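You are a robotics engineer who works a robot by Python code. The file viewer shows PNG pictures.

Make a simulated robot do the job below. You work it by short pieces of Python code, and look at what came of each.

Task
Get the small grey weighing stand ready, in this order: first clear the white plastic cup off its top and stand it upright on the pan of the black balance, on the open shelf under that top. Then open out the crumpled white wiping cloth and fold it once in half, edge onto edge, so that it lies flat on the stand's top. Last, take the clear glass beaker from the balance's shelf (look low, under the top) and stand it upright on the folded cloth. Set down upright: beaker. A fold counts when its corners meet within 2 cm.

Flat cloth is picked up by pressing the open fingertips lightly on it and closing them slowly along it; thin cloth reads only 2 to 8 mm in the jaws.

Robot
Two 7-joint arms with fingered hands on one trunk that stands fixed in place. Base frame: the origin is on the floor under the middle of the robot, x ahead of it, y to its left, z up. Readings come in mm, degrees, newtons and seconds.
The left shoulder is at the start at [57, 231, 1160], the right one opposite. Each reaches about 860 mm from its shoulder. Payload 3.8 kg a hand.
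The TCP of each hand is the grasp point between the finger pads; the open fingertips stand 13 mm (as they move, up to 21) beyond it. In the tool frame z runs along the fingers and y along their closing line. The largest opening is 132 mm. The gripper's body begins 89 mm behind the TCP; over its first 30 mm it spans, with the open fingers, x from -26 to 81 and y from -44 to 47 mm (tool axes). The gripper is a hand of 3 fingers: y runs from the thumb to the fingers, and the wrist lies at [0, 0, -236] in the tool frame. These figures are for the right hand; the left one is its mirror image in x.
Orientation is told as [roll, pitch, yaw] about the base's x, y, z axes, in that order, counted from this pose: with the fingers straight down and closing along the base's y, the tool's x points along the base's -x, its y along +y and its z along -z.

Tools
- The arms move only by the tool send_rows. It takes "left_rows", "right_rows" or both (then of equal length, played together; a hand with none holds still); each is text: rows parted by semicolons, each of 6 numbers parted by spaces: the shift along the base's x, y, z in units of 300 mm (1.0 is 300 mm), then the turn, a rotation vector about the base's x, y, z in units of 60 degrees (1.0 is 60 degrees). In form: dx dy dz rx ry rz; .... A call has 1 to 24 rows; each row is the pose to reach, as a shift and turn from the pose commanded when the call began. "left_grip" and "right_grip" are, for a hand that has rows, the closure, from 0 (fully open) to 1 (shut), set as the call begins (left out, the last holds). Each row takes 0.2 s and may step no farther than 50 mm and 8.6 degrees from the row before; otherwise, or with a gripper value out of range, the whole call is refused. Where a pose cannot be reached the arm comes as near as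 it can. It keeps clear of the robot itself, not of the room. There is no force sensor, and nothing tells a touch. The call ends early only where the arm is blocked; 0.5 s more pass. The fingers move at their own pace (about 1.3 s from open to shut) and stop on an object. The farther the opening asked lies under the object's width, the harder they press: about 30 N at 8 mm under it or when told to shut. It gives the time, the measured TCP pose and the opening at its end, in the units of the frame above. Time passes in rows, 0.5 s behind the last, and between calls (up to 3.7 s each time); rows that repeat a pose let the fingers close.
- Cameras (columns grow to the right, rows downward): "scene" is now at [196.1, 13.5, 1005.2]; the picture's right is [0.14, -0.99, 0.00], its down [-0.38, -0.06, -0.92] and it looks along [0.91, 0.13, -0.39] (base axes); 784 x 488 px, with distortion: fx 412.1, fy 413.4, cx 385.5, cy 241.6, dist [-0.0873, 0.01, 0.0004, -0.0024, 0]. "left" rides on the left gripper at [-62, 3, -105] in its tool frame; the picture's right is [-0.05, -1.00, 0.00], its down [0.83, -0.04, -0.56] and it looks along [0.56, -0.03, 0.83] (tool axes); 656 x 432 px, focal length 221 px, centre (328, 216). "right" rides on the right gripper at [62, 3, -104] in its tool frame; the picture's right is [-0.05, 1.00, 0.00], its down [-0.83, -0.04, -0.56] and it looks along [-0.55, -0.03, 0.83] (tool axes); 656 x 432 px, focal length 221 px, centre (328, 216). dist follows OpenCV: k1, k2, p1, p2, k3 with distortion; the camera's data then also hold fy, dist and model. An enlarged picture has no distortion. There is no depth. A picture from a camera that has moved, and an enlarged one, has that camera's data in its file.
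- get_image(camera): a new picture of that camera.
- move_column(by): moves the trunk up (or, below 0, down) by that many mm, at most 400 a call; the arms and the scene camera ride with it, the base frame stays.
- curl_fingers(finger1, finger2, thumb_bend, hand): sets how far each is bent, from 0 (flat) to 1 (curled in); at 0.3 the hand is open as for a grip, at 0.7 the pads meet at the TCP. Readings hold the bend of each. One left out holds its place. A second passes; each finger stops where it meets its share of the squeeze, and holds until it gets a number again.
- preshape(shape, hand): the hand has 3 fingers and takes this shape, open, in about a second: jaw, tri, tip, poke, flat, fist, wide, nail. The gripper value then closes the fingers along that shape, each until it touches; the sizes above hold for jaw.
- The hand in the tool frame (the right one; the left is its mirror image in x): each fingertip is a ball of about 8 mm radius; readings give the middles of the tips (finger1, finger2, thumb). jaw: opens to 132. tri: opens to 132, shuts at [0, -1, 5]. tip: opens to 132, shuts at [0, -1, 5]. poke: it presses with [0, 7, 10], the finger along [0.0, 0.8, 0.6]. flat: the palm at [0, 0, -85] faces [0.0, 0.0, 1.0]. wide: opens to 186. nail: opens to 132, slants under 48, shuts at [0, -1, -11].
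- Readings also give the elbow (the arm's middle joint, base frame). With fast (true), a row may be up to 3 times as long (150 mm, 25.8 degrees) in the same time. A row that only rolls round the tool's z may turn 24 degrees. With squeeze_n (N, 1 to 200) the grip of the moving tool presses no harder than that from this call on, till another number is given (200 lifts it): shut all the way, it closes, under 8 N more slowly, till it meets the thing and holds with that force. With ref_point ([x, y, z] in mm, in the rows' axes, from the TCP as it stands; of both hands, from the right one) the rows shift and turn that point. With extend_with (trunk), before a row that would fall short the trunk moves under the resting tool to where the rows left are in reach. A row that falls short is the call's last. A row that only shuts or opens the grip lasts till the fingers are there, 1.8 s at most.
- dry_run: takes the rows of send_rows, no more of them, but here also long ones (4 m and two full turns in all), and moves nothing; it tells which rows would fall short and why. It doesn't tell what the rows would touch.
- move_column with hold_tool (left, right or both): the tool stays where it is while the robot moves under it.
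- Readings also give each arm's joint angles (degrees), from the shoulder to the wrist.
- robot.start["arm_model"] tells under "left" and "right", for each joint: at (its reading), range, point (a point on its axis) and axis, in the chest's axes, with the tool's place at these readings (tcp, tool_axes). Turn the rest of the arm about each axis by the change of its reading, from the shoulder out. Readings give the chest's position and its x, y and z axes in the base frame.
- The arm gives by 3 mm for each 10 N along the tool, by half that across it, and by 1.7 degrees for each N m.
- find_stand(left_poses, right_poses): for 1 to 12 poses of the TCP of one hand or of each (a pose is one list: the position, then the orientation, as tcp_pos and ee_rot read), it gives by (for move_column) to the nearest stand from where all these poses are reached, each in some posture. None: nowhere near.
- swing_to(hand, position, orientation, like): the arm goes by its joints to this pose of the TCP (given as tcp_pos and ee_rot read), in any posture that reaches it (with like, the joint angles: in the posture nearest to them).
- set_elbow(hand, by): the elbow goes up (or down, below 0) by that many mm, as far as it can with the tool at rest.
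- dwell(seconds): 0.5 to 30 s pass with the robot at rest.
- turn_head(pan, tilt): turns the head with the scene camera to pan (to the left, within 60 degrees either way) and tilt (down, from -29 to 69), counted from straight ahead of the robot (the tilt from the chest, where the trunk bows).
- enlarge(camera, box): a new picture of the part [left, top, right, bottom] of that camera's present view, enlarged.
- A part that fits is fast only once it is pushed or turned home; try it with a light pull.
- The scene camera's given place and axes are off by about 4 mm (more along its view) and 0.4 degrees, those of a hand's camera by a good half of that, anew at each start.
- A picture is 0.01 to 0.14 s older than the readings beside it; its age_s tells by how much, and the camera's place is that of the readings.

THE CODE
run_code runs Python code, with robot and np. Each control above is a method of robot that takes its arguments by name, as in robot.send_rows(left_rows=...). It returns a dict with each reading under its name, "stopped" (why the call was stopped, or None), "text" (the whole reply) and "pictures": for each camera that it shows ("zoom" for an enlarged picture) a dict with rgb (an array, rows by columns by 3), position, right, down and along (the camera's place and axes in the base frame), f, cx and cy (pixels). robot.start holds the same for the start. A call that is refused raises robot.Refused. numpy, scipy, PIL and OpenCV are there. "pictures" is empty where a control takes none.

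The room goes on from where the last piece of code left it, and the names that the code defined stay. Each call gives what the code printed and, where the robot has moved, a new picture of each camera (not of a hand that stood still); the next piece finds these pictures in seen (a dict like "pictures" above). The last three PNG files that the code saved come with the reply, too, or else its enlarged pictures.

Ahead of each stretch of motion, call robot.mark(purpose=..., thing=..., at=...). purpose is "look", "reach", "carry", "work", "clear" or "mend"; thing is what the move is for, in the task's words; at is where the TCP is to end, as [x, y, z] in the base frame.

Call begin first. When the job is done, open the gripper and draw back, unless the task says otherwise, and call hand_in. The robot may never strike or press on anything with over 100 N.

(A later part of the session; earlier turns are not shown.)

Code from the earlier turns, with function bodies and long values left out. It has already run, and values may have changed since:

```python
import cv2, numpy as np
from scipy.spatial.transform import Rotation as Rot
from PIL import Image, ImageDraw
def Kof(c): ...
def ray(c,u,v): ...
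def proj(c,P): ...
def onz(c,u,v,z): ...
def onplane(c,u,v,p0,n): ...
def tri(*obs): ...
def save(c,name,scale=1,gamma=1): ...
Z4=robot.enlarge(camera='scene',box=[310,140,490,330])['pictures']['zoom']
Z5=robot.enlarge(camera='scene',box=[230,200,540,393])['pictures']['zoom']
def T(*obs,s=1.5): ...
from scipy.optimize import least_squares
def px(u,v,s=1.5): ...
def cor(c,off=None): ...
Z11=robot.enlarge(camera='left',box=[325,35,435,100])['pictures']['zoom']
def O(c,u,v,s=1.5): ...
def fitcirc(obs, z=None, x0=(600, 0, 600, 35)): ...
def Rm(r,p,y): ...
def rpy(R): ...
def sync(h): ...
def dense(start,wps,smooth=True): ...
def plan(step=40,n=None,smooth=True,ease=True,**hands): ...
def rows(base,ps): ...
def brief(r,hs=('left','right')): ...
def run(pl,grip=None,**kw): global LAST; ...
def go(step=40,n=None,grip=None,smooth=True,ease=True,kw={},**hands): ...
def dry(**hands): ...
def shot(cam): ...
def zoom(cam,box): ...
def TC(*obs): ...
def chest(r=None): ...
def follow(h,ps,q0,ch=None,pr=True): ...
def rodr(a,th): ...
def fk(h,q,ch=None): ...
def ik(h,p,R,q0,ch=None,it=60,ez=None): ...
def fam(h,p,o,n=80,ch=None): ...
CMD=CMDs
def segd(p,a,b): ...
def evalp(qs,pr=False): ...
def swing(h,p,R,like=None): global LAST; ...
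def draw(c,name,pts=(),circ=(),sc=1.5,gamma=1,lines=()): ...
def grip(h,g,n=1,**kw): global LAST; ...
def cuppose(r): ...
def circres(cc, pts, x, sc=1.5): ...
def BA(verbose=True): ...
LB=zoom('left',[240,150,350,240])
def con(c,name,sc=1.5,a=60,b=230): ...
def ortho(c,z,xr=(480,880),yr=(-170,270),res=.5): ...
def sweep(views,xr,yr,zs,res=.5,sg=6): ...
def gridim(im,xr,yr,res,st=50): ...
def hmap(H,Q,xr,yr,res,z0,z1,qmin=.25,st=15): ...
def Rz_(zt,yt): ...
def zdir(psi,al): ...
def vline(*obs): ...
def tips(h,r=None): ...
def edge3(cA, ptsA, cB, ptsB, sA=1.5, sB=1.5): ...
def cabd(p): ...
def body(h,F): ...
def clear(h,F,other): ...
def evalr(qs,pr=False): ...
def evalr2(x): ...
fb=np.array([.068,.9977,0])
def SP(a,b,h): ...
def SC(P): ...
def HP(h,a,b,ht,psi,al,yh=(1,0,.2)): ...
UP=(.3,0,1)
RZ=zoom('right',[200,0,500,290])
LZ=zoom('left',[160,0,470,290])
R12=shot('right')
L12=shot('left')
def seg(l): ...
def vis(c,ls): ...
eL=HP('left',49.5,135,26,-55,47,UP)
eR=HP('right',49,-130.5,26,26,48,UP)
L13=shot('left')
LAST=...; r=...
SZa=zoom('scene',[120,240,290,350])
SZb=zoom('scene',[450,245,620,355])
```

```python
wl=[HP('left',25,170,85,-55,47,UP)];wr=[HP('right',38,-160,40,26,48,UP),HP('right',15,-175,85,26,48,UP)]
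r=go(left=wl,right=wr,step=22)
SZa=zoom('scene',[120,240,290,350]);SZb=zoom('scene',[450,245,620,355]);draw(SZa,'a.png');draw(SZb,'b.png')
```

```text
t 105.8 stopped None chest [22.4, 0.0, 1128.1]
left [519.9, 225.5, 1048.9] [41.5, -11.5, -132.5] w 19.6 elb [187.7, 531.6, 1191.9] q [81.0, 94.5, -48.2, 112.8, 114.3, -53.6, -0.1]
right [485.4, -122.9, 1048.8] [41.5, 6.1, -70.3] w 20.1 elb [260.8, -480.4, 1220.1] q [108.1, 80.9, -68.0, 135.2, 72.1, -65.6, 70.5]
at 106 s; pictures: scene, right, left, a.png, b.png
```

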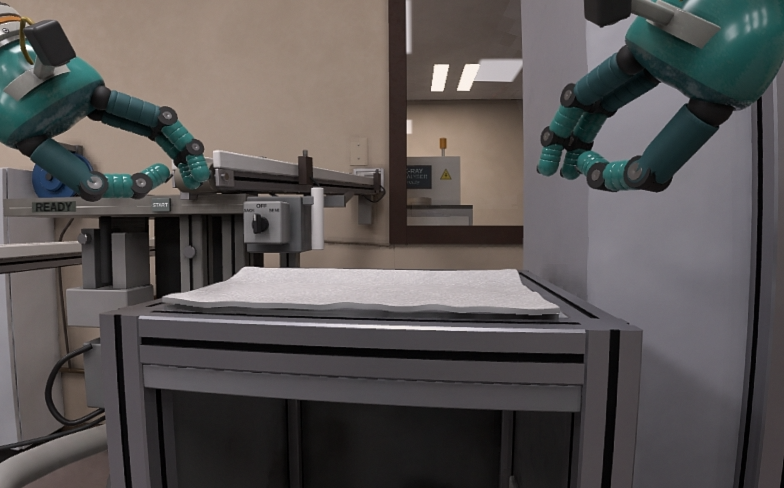

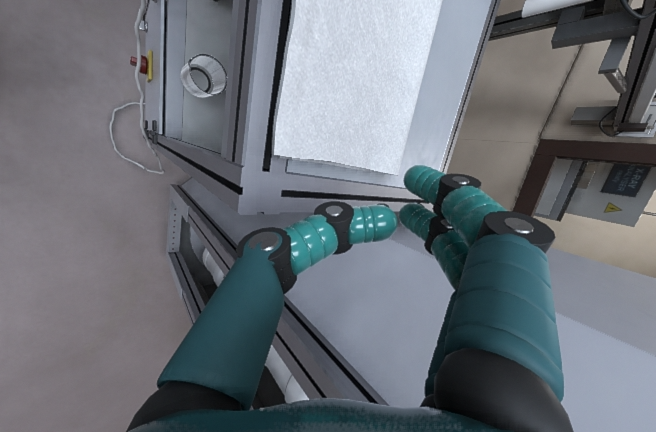

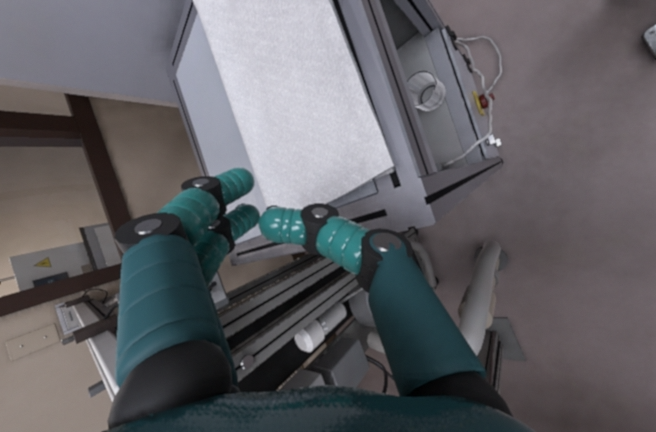

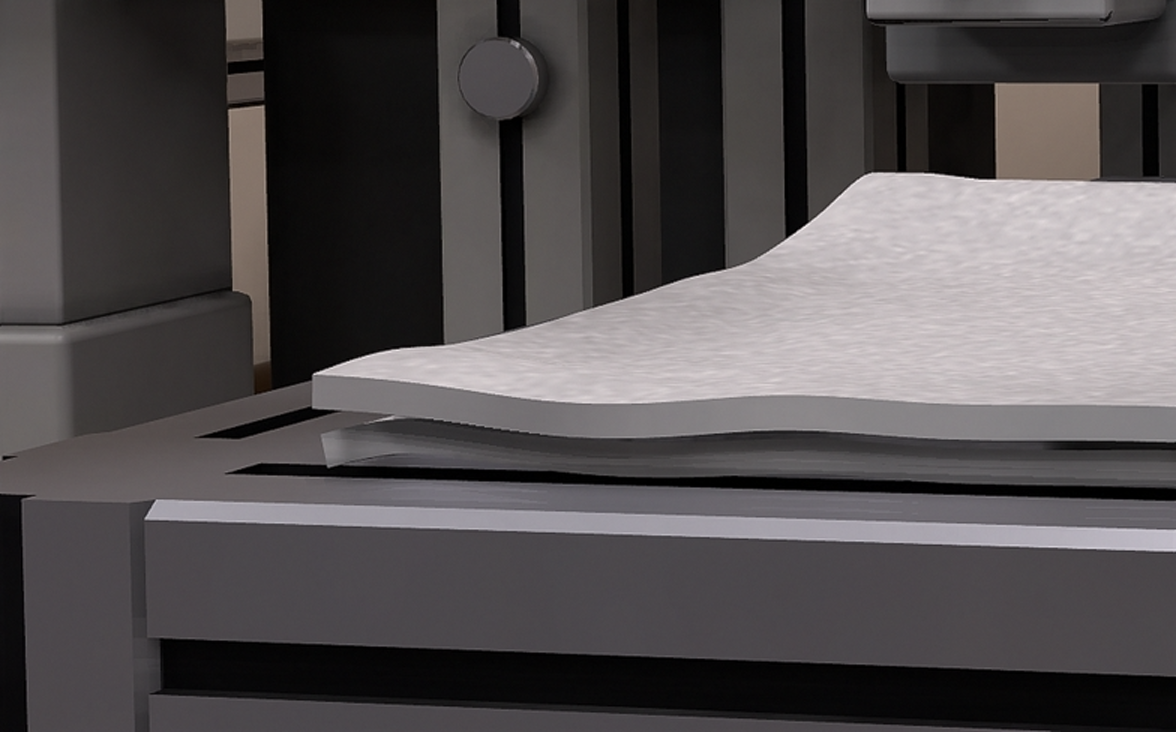

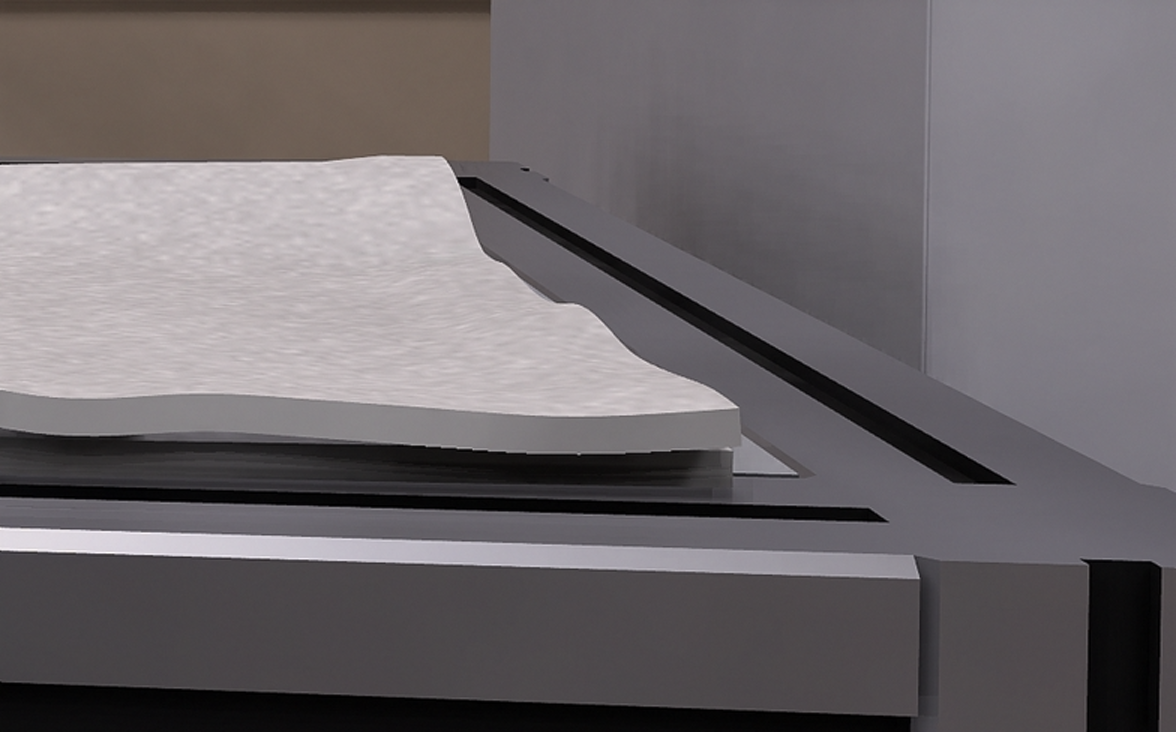

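```python
RZ=zoom('right',[250,120,340,180]);LZ=zoom('left',[340,135,430,195]);R14=shot('right');L14=shot('left')
draw(RZ,'a.png');draw(LZ,'b.png')
xr,yr=(470,760),(-170,280)
Image.fromarray(np.vstack([gridim(ortho(R14,972,xr,yr,.6),xr,yr,.6),gridim(ortho(L14,972,xr,yr,.6),xr,yr,.6)])).save('c.png')
```

```text
at 106 s; pictures: a.png, b.png, c.png
```

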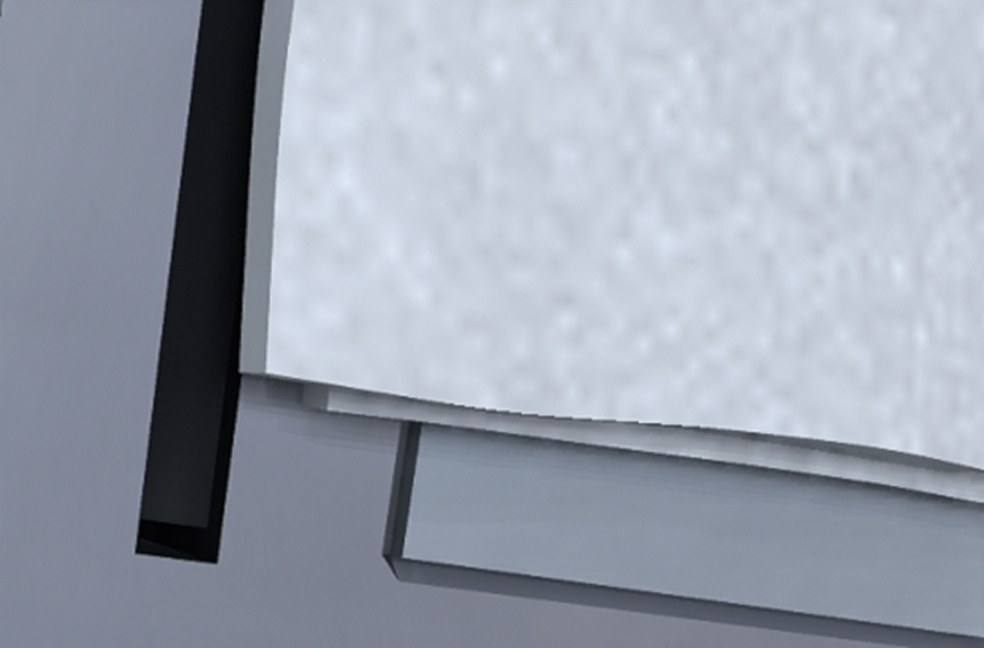

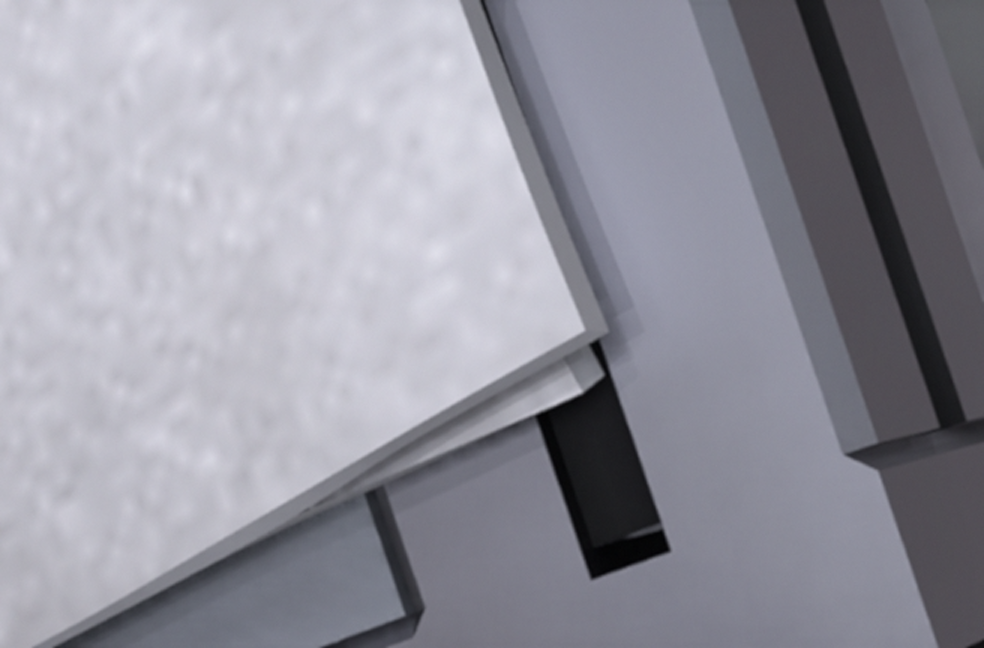

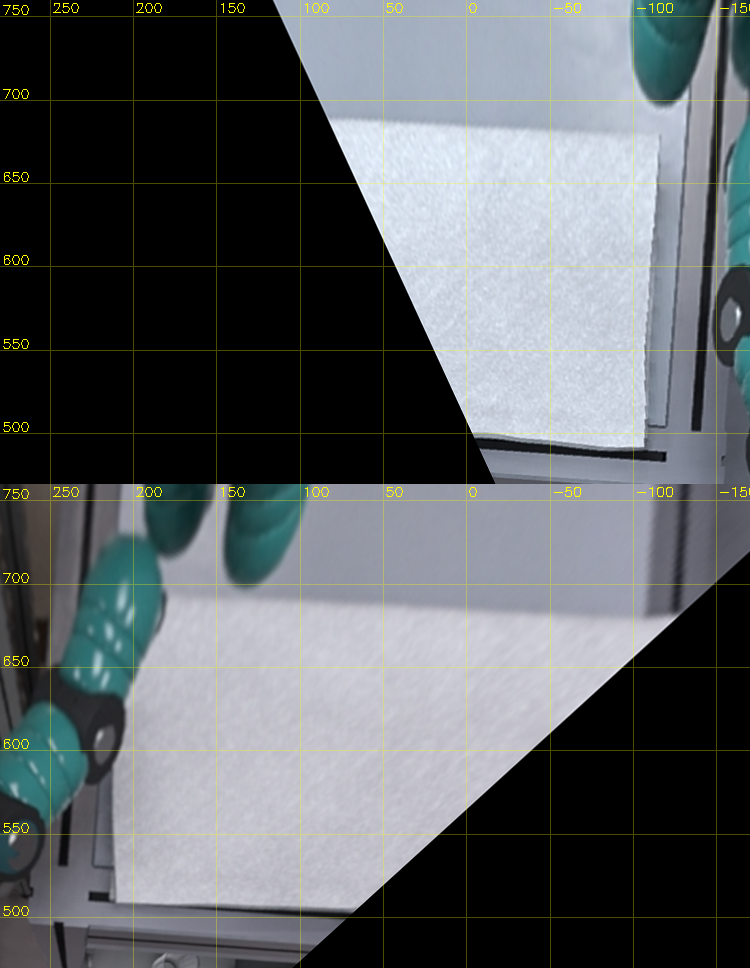

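```python
a=TC(O(RZ,266,373),O(SZb,739,408))[0];b=TC(O(RZ,327,411),O(SZb,733,450))[0];print('right pair',SC(a),SC(b),np.linalg.norm(a-b))
a=TC(O(LZ,586,330),O(SZa,313,375))[0];b=TC(O(LZ,583,392),O(SZa,321,433))[0];print('left pair',SC(a),SC(b),np.linalg.norm(a-b))
RZ2=zoom('right',[265,0,450,180]);LZ2b=zoom('left',[190,0,400,210]);SZ2=zoom('scene',[200,250,540,325]);SZ3=zoom('scene',[290,255,420,320])
xr,yr=(490,700),(-110,210)
H,Q=sweep([RZ2,LZ2b],xr,yr,np.arange(960,995,.7),sg=14)
Image.fromarray(hmap(H,Q,xr,yr,.5,960,995,qmin=.15)).resize((1280,840)).save('a.png')
draw(RZ2,'b.png')
print('crest',SC(TC(O(SZb,443,157),O(R14,399,173,1))[0]))
print('side profile',[SC(onplane(cor(SZb),*px(u,v),SP(0,-155,0),fb)) for u,v in[(739,408),(640,360),(580,305),(545,298),(485,255),(443,157)]])
print('side profile L',[SC(onplane(cor(SZa),*px(u,v),SP(0,160,0),fb)) for u,v in[(313,375),(440,346),(600,305),(730,268),(800,228),(865,176)]])
```

```text
right pair [  19.2 -158.6   10.1] [  28.5 -160.7    3.4] 11.679715094305966
left pair [ 11.8 157.4  12.9] [ 17.2 160.6   4.4] 10.539461043970505
crest [ 190.6 -154.7   21.2]
side profile [array([  13. , -155. ,   11.7]), array([  55.1, -155. ,    9.4]), array([  87.2, -155. ,   11.3]), array([ 108.7, -155. ,    8.8]), array([ 152.4, -155. ,    9. ]), array([ 189.9, -155. ,   21.1])]
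side profile L [array([ 15. , 160. ,  12.2]), array([ 40.4, 160. ,  11.7]), array([ 78.3, 160. ,  11.8]), array([115.5, 160. ,  12.4]), array([138.6, 160. ,  16.3]), array([162.4, 160. ,  22.9])]
at 106 s; pictures: a.png, b.png
```

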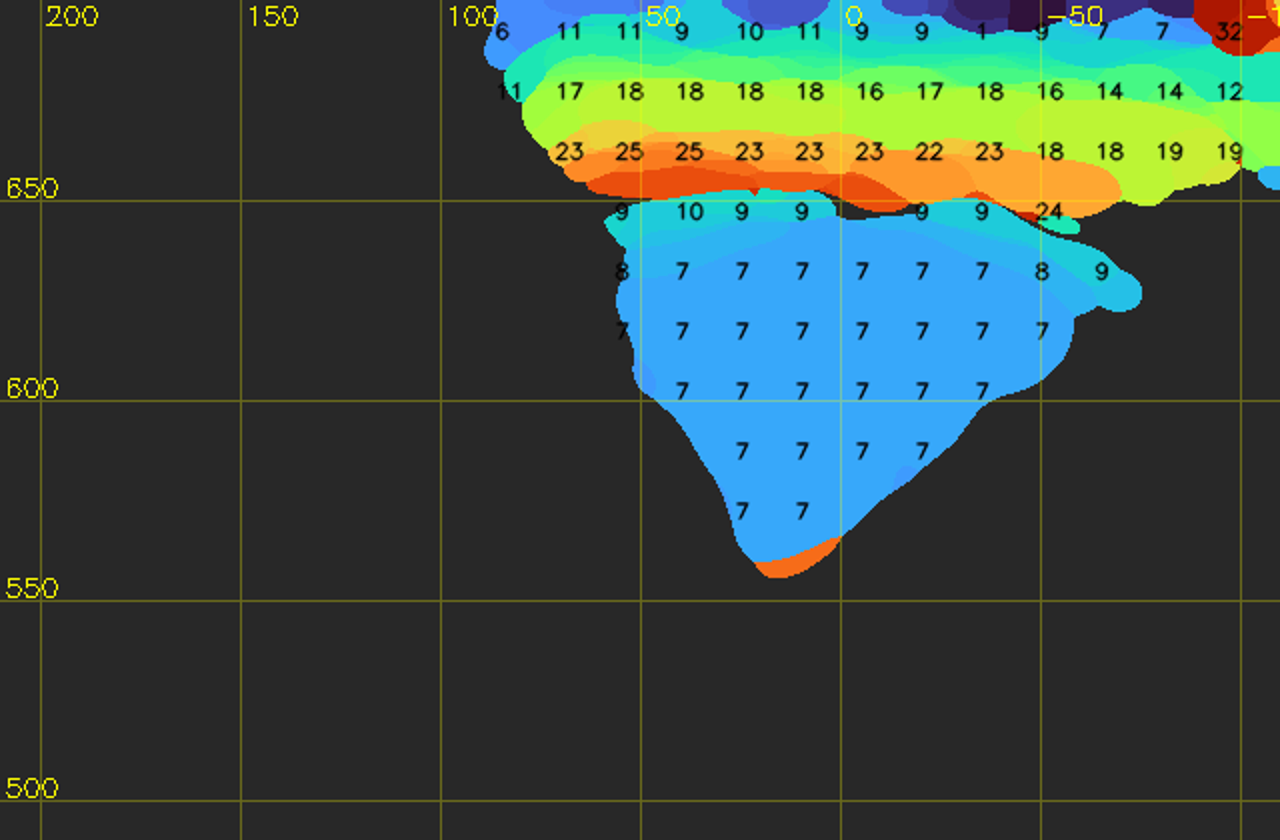

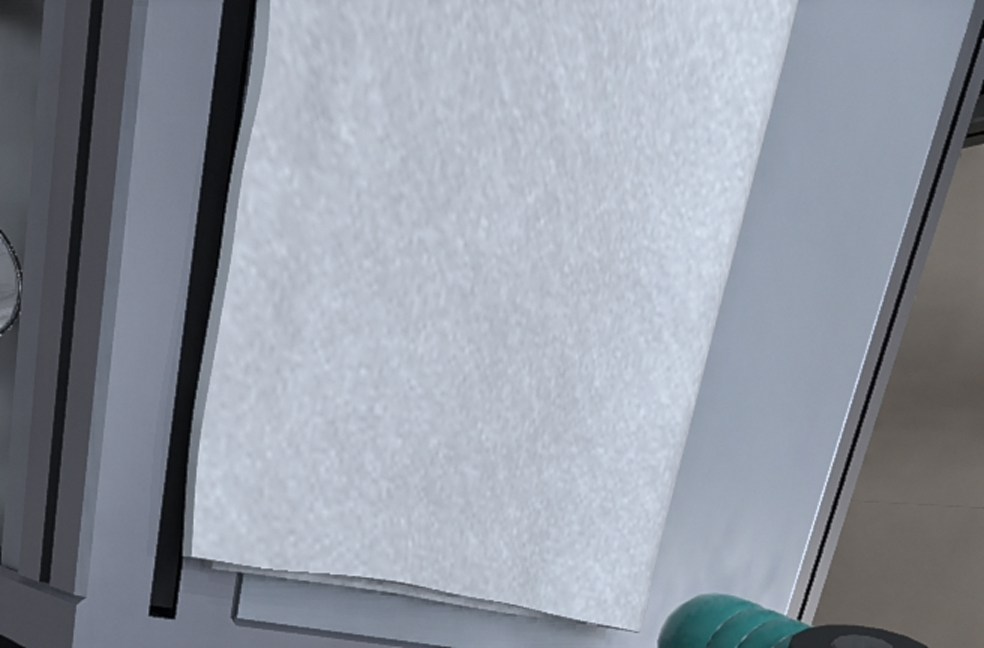

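```python
print('beaker rim',fitcirc([(LB,[(286,255),(665,245),(480,88),(340,135),(610,125),(640,320),(320,345)],1.5),(Z4,[(479,438),(683,432),(580,358),(640,496),(510,383),(650,378)],1.5)],x0=(551,19,580,35)))
print('beaker base',fitcirc([(LB,[(515,350),(440,395),(590,378),(515,557),(408,452),(630,452)],1.5),(Z4,[(574,548),(574,659),(506,603),(643,603)],1.5)],x0=(551,19,483,26)))
print('shelf front',TC(O(Z5,116,352),O(Z11,42,20)),TC(O(Z5,987,463),O(Z11,940,160)))
ob=(0,-57,-22);zb=Rm(*ob)[:,2];gb=np.array([550.5,19,551.])-zb*4;print(gb)
wl=[((430,205,1050),Rz_(zdir(-60,40),(1,0,.5))),((385,175,940),(0,-57,-65)),((393,105,800),(0,-57,-50)),((430,65,680),(0,-57,-30)),(gb-zb*85,ob)]
wr=[((420,-200,1130),CMD['right'][1])]
pl=plan(step=44,left=wl,right=wr);print(len(pl['left']))
qs=follow('left',pl['left'][::2]+[pl['left'][-1],(gb,Rm(*ob))],LAST['left_joint angles'])
d=dry(left=pl['left'][:23]+[(gb,ob)],right=pl['right'][:23]+pl['right'][-1:])
```

```text
beaker rim (array([553.2,  18.1, 576.2,  35.3]), np.float64(0.63))
beaker base (array([551.1,  18.6, 482.1,  26.6]), np.float64(0.73))
shelf front (array([537.2, 222.5, 483.9]), [0.8, 0.8]) (array([ 514.3, -117.1,  481.7]), [0.5, 0.5])
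[547.4  20.3 553.2]
19
[ 504.6  222.9 1049.2] [  41.7  -15.1 -129.8] err 0.0 q [ 80.  97. -48. 116. 116. -51.   4.] elb [ 174.  536. 1195.] wr [ 413.  359. 1220.]
[ 457.1  213.3 1049.9] [  40.1  -27.1 -120.4] err 0.1 q [ 76. 106. -47. 126. 125. -42.  14.] elb [ 129.  542. 1219.] wr [ 368.  361. 1211.]
[ 424.8  202.9 1048.8] [  35.3  -38.7 -109.2] err 0.1 q [ 73. 113. -49. 132. 133. -34.  21.] elb [  99.  541. 1239.] wr [ 336.  362. 1199.]
[ 400.3  192.8 1014.3] [ 24.  -48.8 -93.9] err 0.1 q [ 69. 115. -54. 137. 139. -25.  24.] elb [  91.  540. 1242.] wr [ 315.  361. 1156.]
[385.8 179.8 955.8] [  6.1 -55.9 -72.1] err 0.0 q [ 63. 110. -61. 140. 141. -14.  26.] elb [ 110.  546. 1218.] wr [ 302.  357. 1088.]
[386.8 147.5 883.2] [  0.  -57.  -58.4] err 0.0 q [ 39.  93. -46. 141.  48. -14. 113.] elb [ 139.  554. 1122.] wr [ 283.  316. 1012.]
[392.4 107.6 806.3] [ -0.  -57.  -50.7] err 0.0 q [ 27.  67. -42. 137.  24. -32. 120.] elb [127. 522. 976.] wr [267. 261. 935.]
[411.2  78.7 726.9] [ -0.  -57.  -37.9] err 0.0 q [ 19.  44. -42. 125.   3. -40. 122.] elb [ 85. 446. 871.] wr [255. 201. 856.]
[445.4  57.5 650.1] [ -0.  -57.  -27.1] err 0.0 q [ 17.  26. -39. 107. -13. -36. 126.] elb [ 62. 360. 819.] wr [269. 148. 779.]
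[481.3  47.  599.5] [  0. -57. -22.] err 0.0 q [ 20.  16. -35.  90. -21. -29. 129.] elb [ 73. 305. 803.] wr [298. 121. 728.]
[481.3  47.  599.5] [  0. -57. -22.] err 0.0 q [ 20.  16. -35.  90. -21. -29. 129.] elb [ 73. 305. 803.] wr [298. 121. 728.]
[547.4  20.3 553.2] [  0. -57. -22.] err 0.0 q [ 32.   6. -30.  64. -27. -18. 133.] elb [138. 244. 808.] wr [364.  94. 682.]
every row is in reach
left fingertips at the last pose, as now bent (base frame): [[575.0, 62.0, 561.0], [563.0, 67.0, 541.0], [543.0, 49.0, 563.0]]
right fingertips at the last pose, as now bent (base frame): [[455.0, -178.0, 1160.0], [463.0, -201.0, 1157.0], [428.0, -200.0, 1158.0]]
at 106 s; pictures: scene
```

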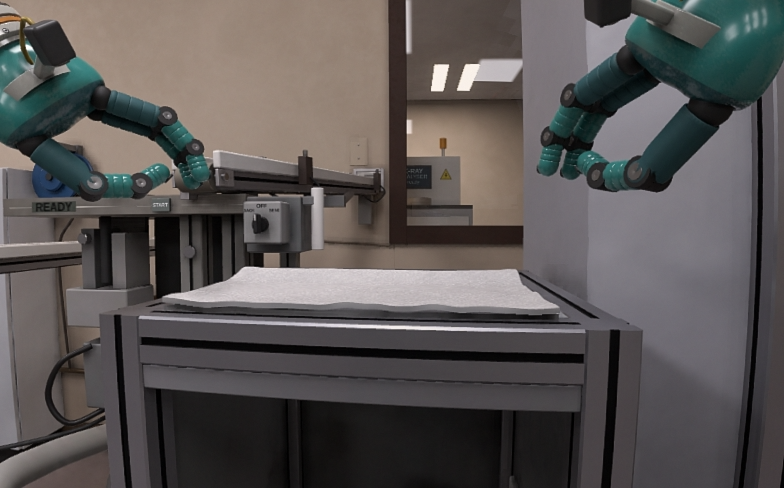

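```python
robot.mark(purpose='reach',thing='clear glass beaker',at=gb.tolist())
r=run(pl,{'left':0.08,'right':0.0})
L15=shot('left');LB2=zoom('left',[230,90,430,290])
draw(LB2,'a.png',circ=[(551.5,18.6,482,34),(551.5,18.6,577.5,35)],gamma=.7,pts=[gb])
```

```text
t 111.3 stopped None chest [21.2, -0.6, 1130.5]
left [481.2, 48.7, 598.3] [-0.2, -56.9, -21.9] w 120.5 elb [25.9, 223.1, 802.1] q [12.1, -0.9, -16.5, 88.4, -0.4, -24.4, 85.9]
right [418.9, -199.7, 1129.2] [41.6, 6.1, -70.2] w 131.4 elb [143.2, -529.7, 1250.2] q [113.5, 103.6, -58.3, 140.2, 98.0, -65.9, 54.3]
at 111 s; pictures: scene, right, left, a.png
```

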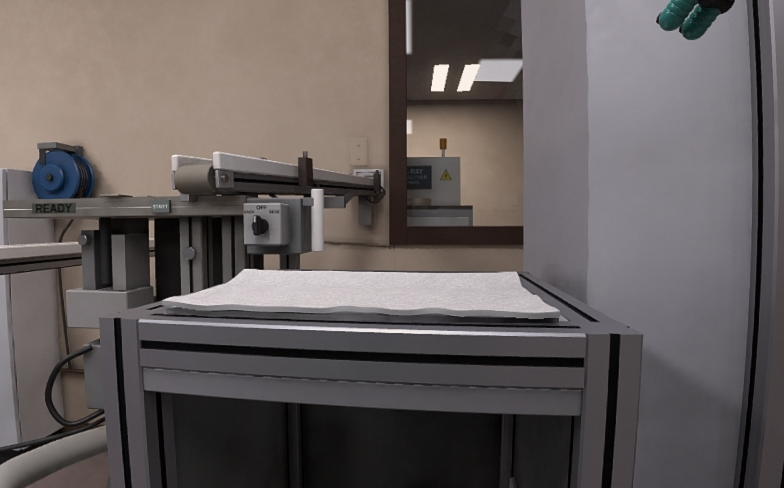

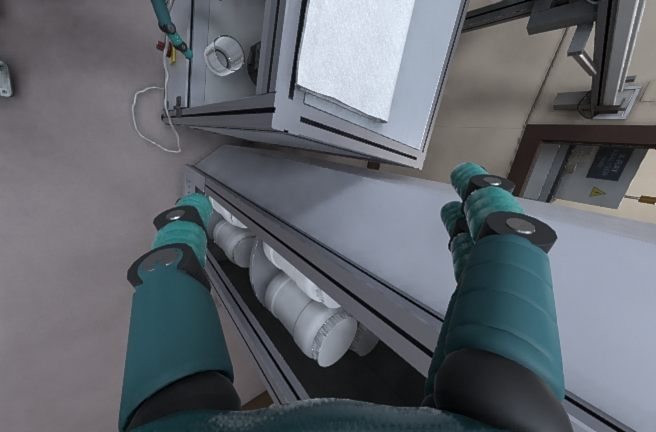

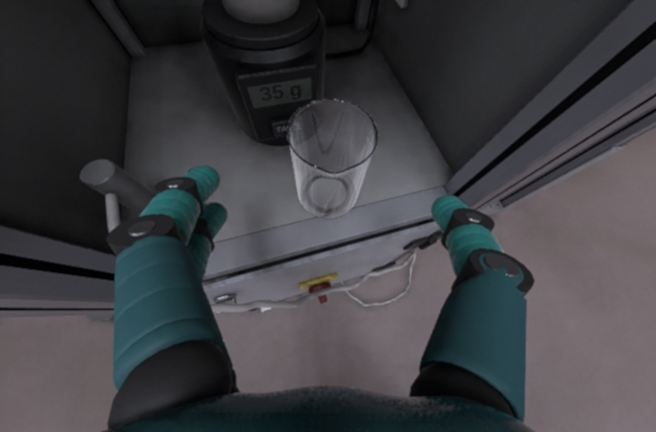

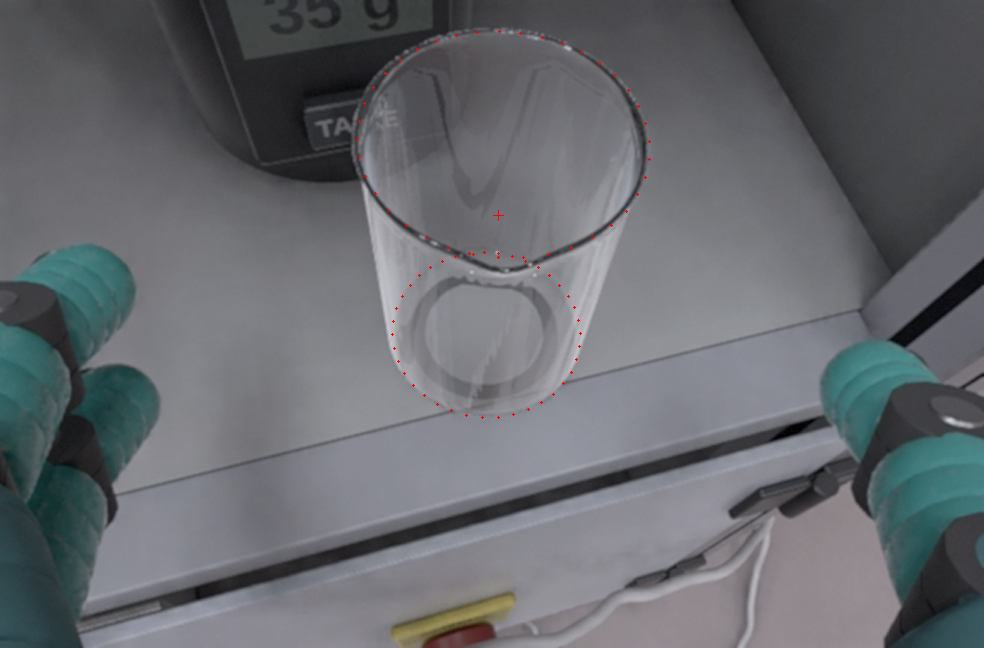

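```python
gb=np.array([548.5,19.5,551.5])
r=go(left=[(gb,ob)],step=22)
r=grip('left',1.0,squeeze_n=14)
GB=(np.array(r['left_tcp_pos']),Rm(*r['left_ee_rot']))
LB3=zoom('left',[215,95,445,300]);draw(LB3,'a.png',circ=[(551.5,18.6,482,34),(551.5,18.6,577.5,35)],gamma=.7)
op=(0,-57,-25)
wl=[((540,22,590),ob),((470,50,650),(0,-57,-28)),((400,105,790),(0,-57,-50)),((385,172,930),(0,-57,-65)),((400,172,1050),(0,-57,-62)),((480,125,1082),(0,-57,-42)),((575,54,1068),op),((582,50,1048),op)]
pl=plan(step=40,left=wl);print(len(pl['left']))
d=dry(left=pl['left'][:24])
qs=follow('left',pl['left'][::2]+[pl['left'][-1]],LAST['left_joint angles'])
```

```text
t 112.7 stopped None chest [21.1, -0.7, 1130.5]
left [548.2, 18.5, 550.2] [-0.2, -56.9, -21.8] w 120.5 elb [116.9, 191.6, 811.7] q [28.1, -5.3, -10.5, 61.2, -1.5, -12.9, 86.2]
t 115.4 stopped None chest [21.3, -0.7, 1130.5]
left [548.2, 18.5, 550.4] [-0.2, -56.9, -21.8] w 66.1 elb [116.9, 191.6, 811.7] q [28.1, -5.4, -10.5, 61.2, -1.5, -13.0, 86.2]
[[-12.5, 36.3, 5.3], [11.9, 37.8, 6.2], [0.3, -47.1, 3.7]]
23
every row is in reach
left fingertips at the last pose, as now bent (base frame): [[607.0, 78.0, 1055.0], [596.0, 85.0, 1035.0], [565.0, 6.0, 1046.0]]
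[545.   20.4 574.2] [  0. -57. -22.] err 0.0 q [ 25.  -5. -12.  69.  -1. -19.  86.] elb [ 99. 196. 806.] wr [361.  95. 703.]
[497.4  37.6 627.6] [  0.  -57.  -25.7] err 0.0 q [ 15.   2. -18.  92.   4. -31.  84.] elb [ 46. 238. 799.] wr [319. 124. 756.]
[448.5  62.3 680.1] [  0.  -57.  -33.3] err 0.0 q [ 10.  14. -22. 111.  15. -39.  82.] elb [ 17. 308. 807.] wr [283. 171. 809.]
[414.   86.4 744. ] [ -0.  -57.  -43.1] err 0.0 q [  9.  29. -21. 125.  30. -46.  80.] elb [ 23. 387. 834.] wr [269. 222. 873.]
[396.2 116.3 811.9] [ -0.  -57.  -52.4] err 0.0 q [ 11.  45. -15. 134.  50. -49.  78.] elb [ 49. 460. 883.] wr [275. 273. 941.]
[387.6 156.3 876.7] [ -0.  -57.  -59.4] err 0.0 q [ 11.  60.  -4. 137.  75. -48.  71.] elb [ 62. 517. 953.] wr [ 287.  327. 1005.]
[385.5 172.  950.4] [  0.  -57.  -64.5] err 0.0 q [ 14.  68.   8. 137.  94. -53.  68.] elb [  82.  540. 1001.] wr [ 300.  351. 1079.]
[ 393.5  172.  1026.5] [ -0.  -57.  -62.8] err 0.1 q [ 22.  75.  15. 138. 101. -56.  79.] elb [ 112.  549. 1042.] wr [ 303.  348. 1155.]
[ 428.   158.  1070.3] [ -0. -57. -53.] err 0.0 q [ 37.  84.   5. 138.  93. -52. 100.] elb [ 150.  549. 1099.] wr [ 309.  316. 1199.]
[ 490.1  118.1 1081.9] [  0.  -57.  -40.2] err 0.0 q [ 68.  76. -24. 136.  69. -61. 128.] elb [ 239.  509. 1109.] wr [ 339.  246. 1211.]
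[ 550.7   71.7 1075.9] [  0.  -57.  -30.5] err 0.0 q [ 80.  60. -37. 127.  52. -74. 139.] elb [ 313.  441. 1092.] wr [ 380.  172. 1205.]
[ 582.   50. 1048.] [  0. -57. -25.] err 0.1 q [ 82.  53. -43. 121.  42. -76. 144.] elb [ 334.  406. 1073.] wr [ 402.  134. 1177.]
[ 582.   50. 1048.] [  0. -57. -25.] err 0.1 q [ 82.  53. -43. 121.  42. -76. 144.] elb [ 334.  406. 1073.] wr [ 402.  134. 1177.]
at 115 s; pictures: scene, left, a.png
```

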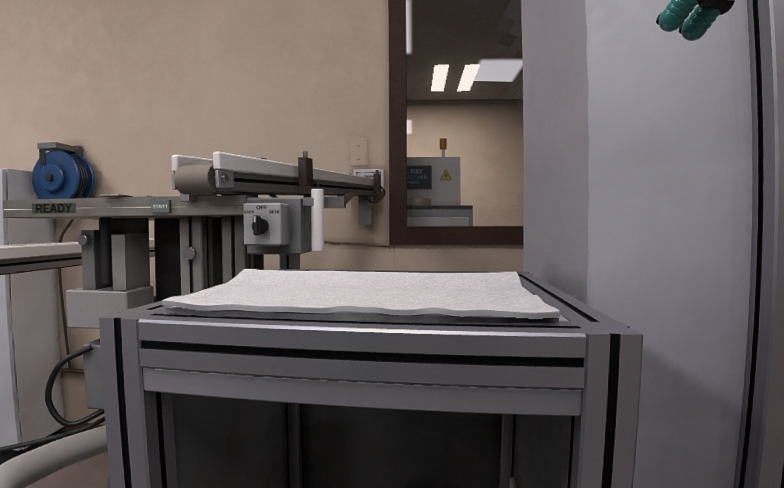

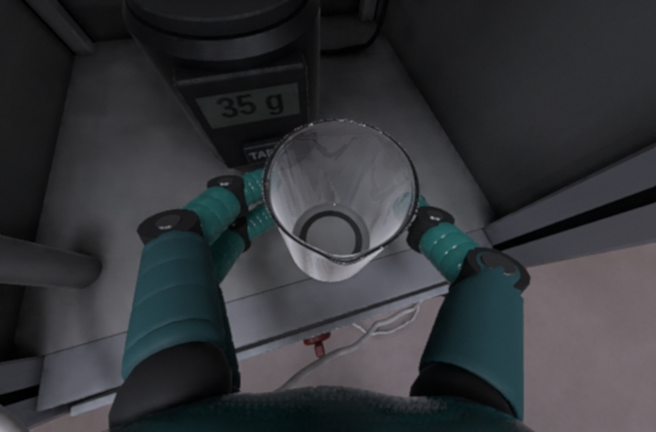

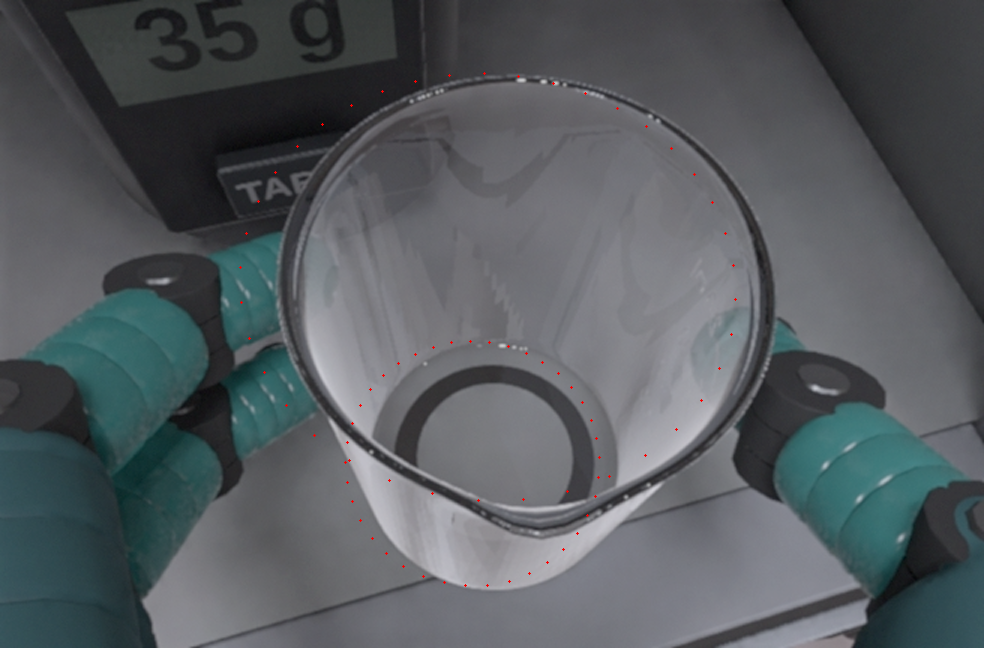

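```python
robot.mark(purpose='carry',thing='clear glass beaker',at=[585.5,52.5,1035])
wl=[((542,21,590),ob),((470,50,650),(0,-57,-28)),((400,105,790),(0,-57,-50)),((385,172,930),(0,-57,-65)),((400,172,1050),(0,-57,-62)),((480,125,1082),(0,-57,-42)),((578,57,1068),op),((585.5,52.5,1046),op)]
pl=plan(step=40,left=wl);print(len(pl['left']))
r=run(pl);print(r['left_fingertips'])
p,R=np.array(r['left_tcp_pos']),Rm(*r['left_ee_rot'])
bT=GB[1].T@(np.array([549,14,482.3])-GB[0]);rT=GB[1].T@(np.array([549,14,577.5])-GB[0])
bb=p+R@bT;br=p+R@rT;print(bb,br)
SZ=zoom('scene',[290,160,460,320]);draw(SZ,'a.png',circ=[(*bb,34),(*br,35)])
LB4=zoom('left',[215,95,445,300]);draw(LB4,'b.png',circ=[(*bb,34),(*br,35)])
```

```text
23
t 120.5 stopped None chest [21.2, -0.8, 1130.9]
left [584.0, 56.2, 1047.1] [-0.2, -57.0, -24.9] w 60.8 elb [333.1, 405.4, 1058.6] q [79.0, 51.2, -39.4, 120.9, 41.1, -77.5, 140.9]
[[-12.1, 33.6, 4.4], [11.9, 36.7, 5.2], [-0.1, -43.5, 3.5]]
[584.7  51.6 979. ] [ 584.5   51.7 1074.2]
at 121 s; pictures: scene, left, a.png, b.png
```

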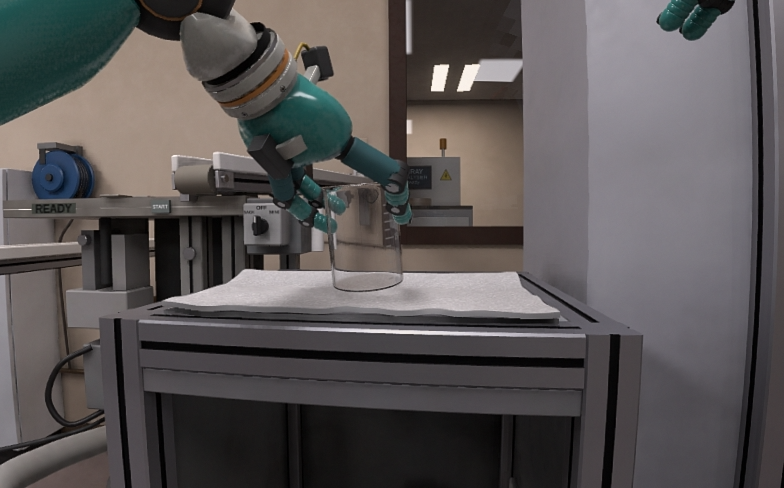

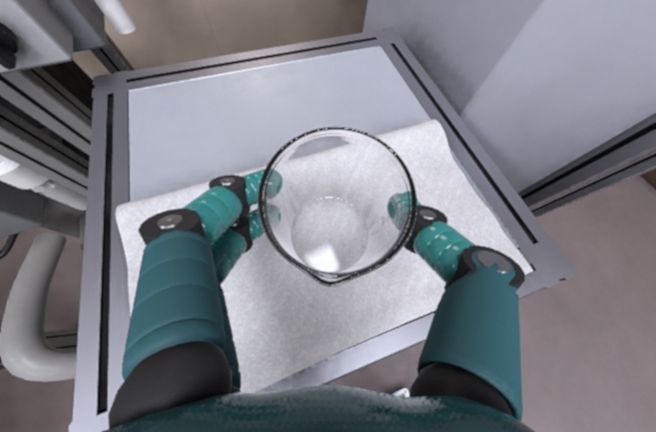

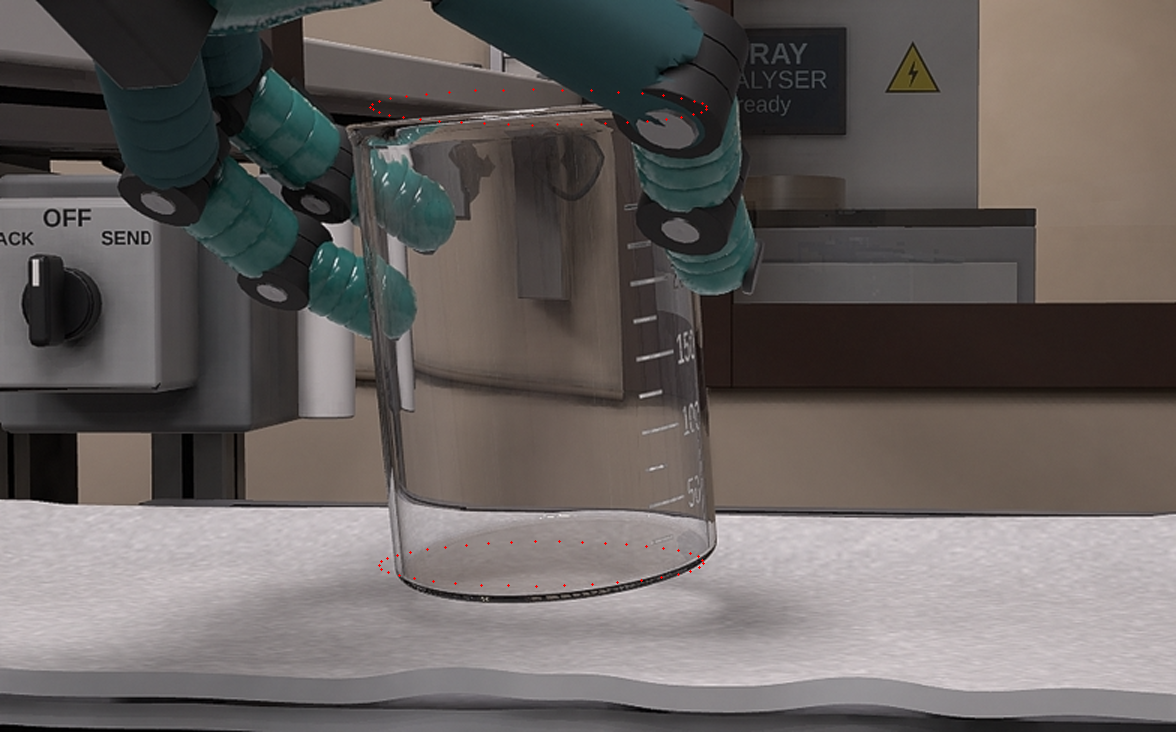

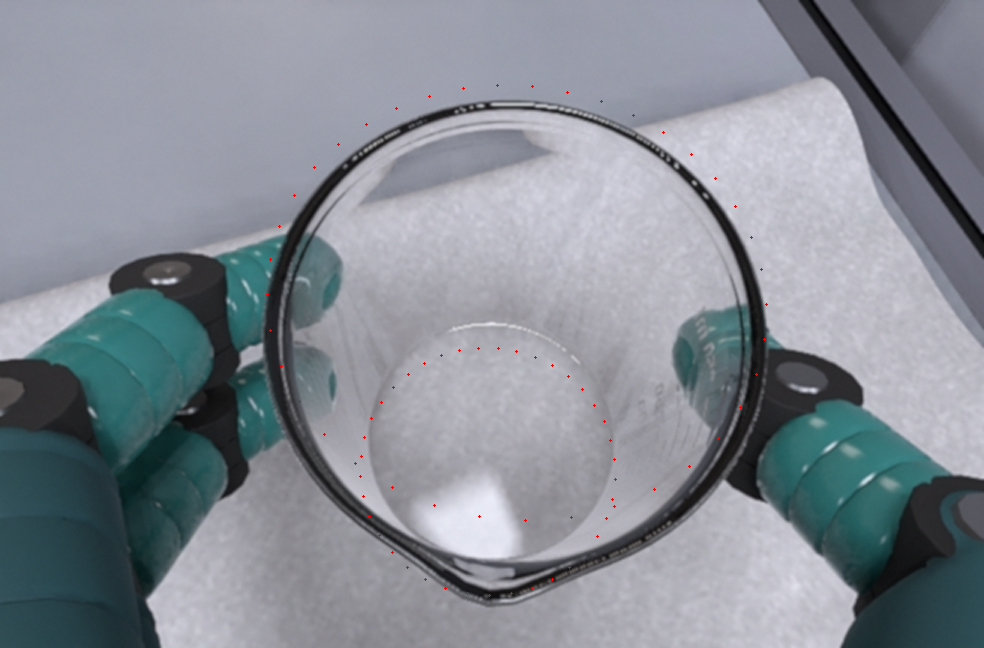

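```python
rimL=[(268,335),(765,340),(510,103),(350,160),(680,167),(310,470),(725,470),(290,235),(745,245)]
botL=[(490,323),(370,440),(612,445),(405,358),(575,358),(395,515)]
botS=[(398,574),(716,547),(500,601),(440,597),(580,596),(660,578),(700,561)]
rimS=[(450,118),(540,110),(600,107)]
sideS=[(360,170),(378,380),(394,540),(698,320),(714,510)]
def cyl(x):
    ax=np.array([x[3],x[4],1.]);ax/=np.linalg.norm(ax);u=np.cross([0,1,0],ax);u/=np.linalg.norm(u);return x[:3],ax,u,np.cross(ax,u)
def cres(c,pts,cen,ax,rad):
    out=[]
    for p in pts:
        o,d=ray(c,*px(*p));t=np.linspace(0,2*np.pi,1441);u=np.cross([0,1,0],ax);u/=np.linalg.norm(u);v=np.cross(ax,u)
        Q=cen+rad*(np.outer(np.cos(t),u)+np.outer(np.sin(t),v))-o;D=Q-np.outer(Q@d,d);i=np.linalg.norm(D,axis=1).argmin()
        tn=-np.sin(t[i])*u+np.cos(t[i])*v;n=np.cross(d,tn);n/=np.linalg.norm(n);out.append(Q[i]@n)
    return out
cL,cS=cor(LB4),cor(SZ)
def f(x):
    c,ax,u,v=cyl(x);r_=cres(cL,rimL,c+ax*95.5,ax,34.5)+cres(cL,botL,c+ax*2,ax,32.5)+cres(cS,botS,c,ax,33.5)
    for p in sideS:
        o,d=ray(cS,*px(*p));n=np.cross(d,ax);n/=np.linalg.norm(n);r_.append(abs((c-o)@n)-34)
    return np.array(r_)
so=least_squares(f,np.r_[bb,0,0],diff_step=1e-5,x_scale=[1,1,1,.01,.01]);c,ax,_,_=cyl(so.x);print(c,np.degrees(ax[:2]),so.fun.round(1))
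dR=Rot.align_vectors([[0,0,1]],[ax])[0].as_matrix()
Rn=dR@R;tcp_off=dR@(p-c);print(rpy(Rn),tcp_off)
```

```text
[590.   48.7 979.4] [-7.2  3.7] [ 0.6  0.2  0.1  0.3  0.3  0.4  0.5  0.4 -0.2 -0.3  0.4  0.   0.  -0.1  0.6 -0.6 -0.3  0.  -0.3  0.1  0.6  0.6 -0.2  0.3  0.3 -0.6 -0.1]
[  0.3 -48.9 -25.3] [ 2.6  3.1 68.2]
at 121 s; pictures: none, as the robot has not moved
```

```python
tb=np.array([588,48,966.8])
r=go(left=[(tb+tcp_off+[0,0,8],Rn),(tb+tcp_off,Rn)],n=5)
print(r['left_fingertips'])
SZ=zoom('scene',[290,160,460,320]);draw(SZ,'a.png',circ=[(*tb,34),(*(tb+[0,0,95.5]),35)])
LB4=zoom('left',[215,95,445,300]);draw(LB4,'b.png',circ=[(*tb,34),(*(tb+[0,0,95.5]),35)])
```

```text
t 121.9 stopped None chest [21.1, -0.7, 1130.7]
left [590.0, 51.7, 1037.4] [0.4, -48.8, -25.3] w 60.8 elb [348.5, 389.9, 1076.5] q [83.8, 49.4, -41.4, 114.8, 48.8, -81.5, 138.2]
[[-12.1, 33.6, 4.4], [11.9, 36.7, 5.2], [-0.1, -43.5, 3.5]]
at 122 s; pictures: scene, left, a.png, b.png
```

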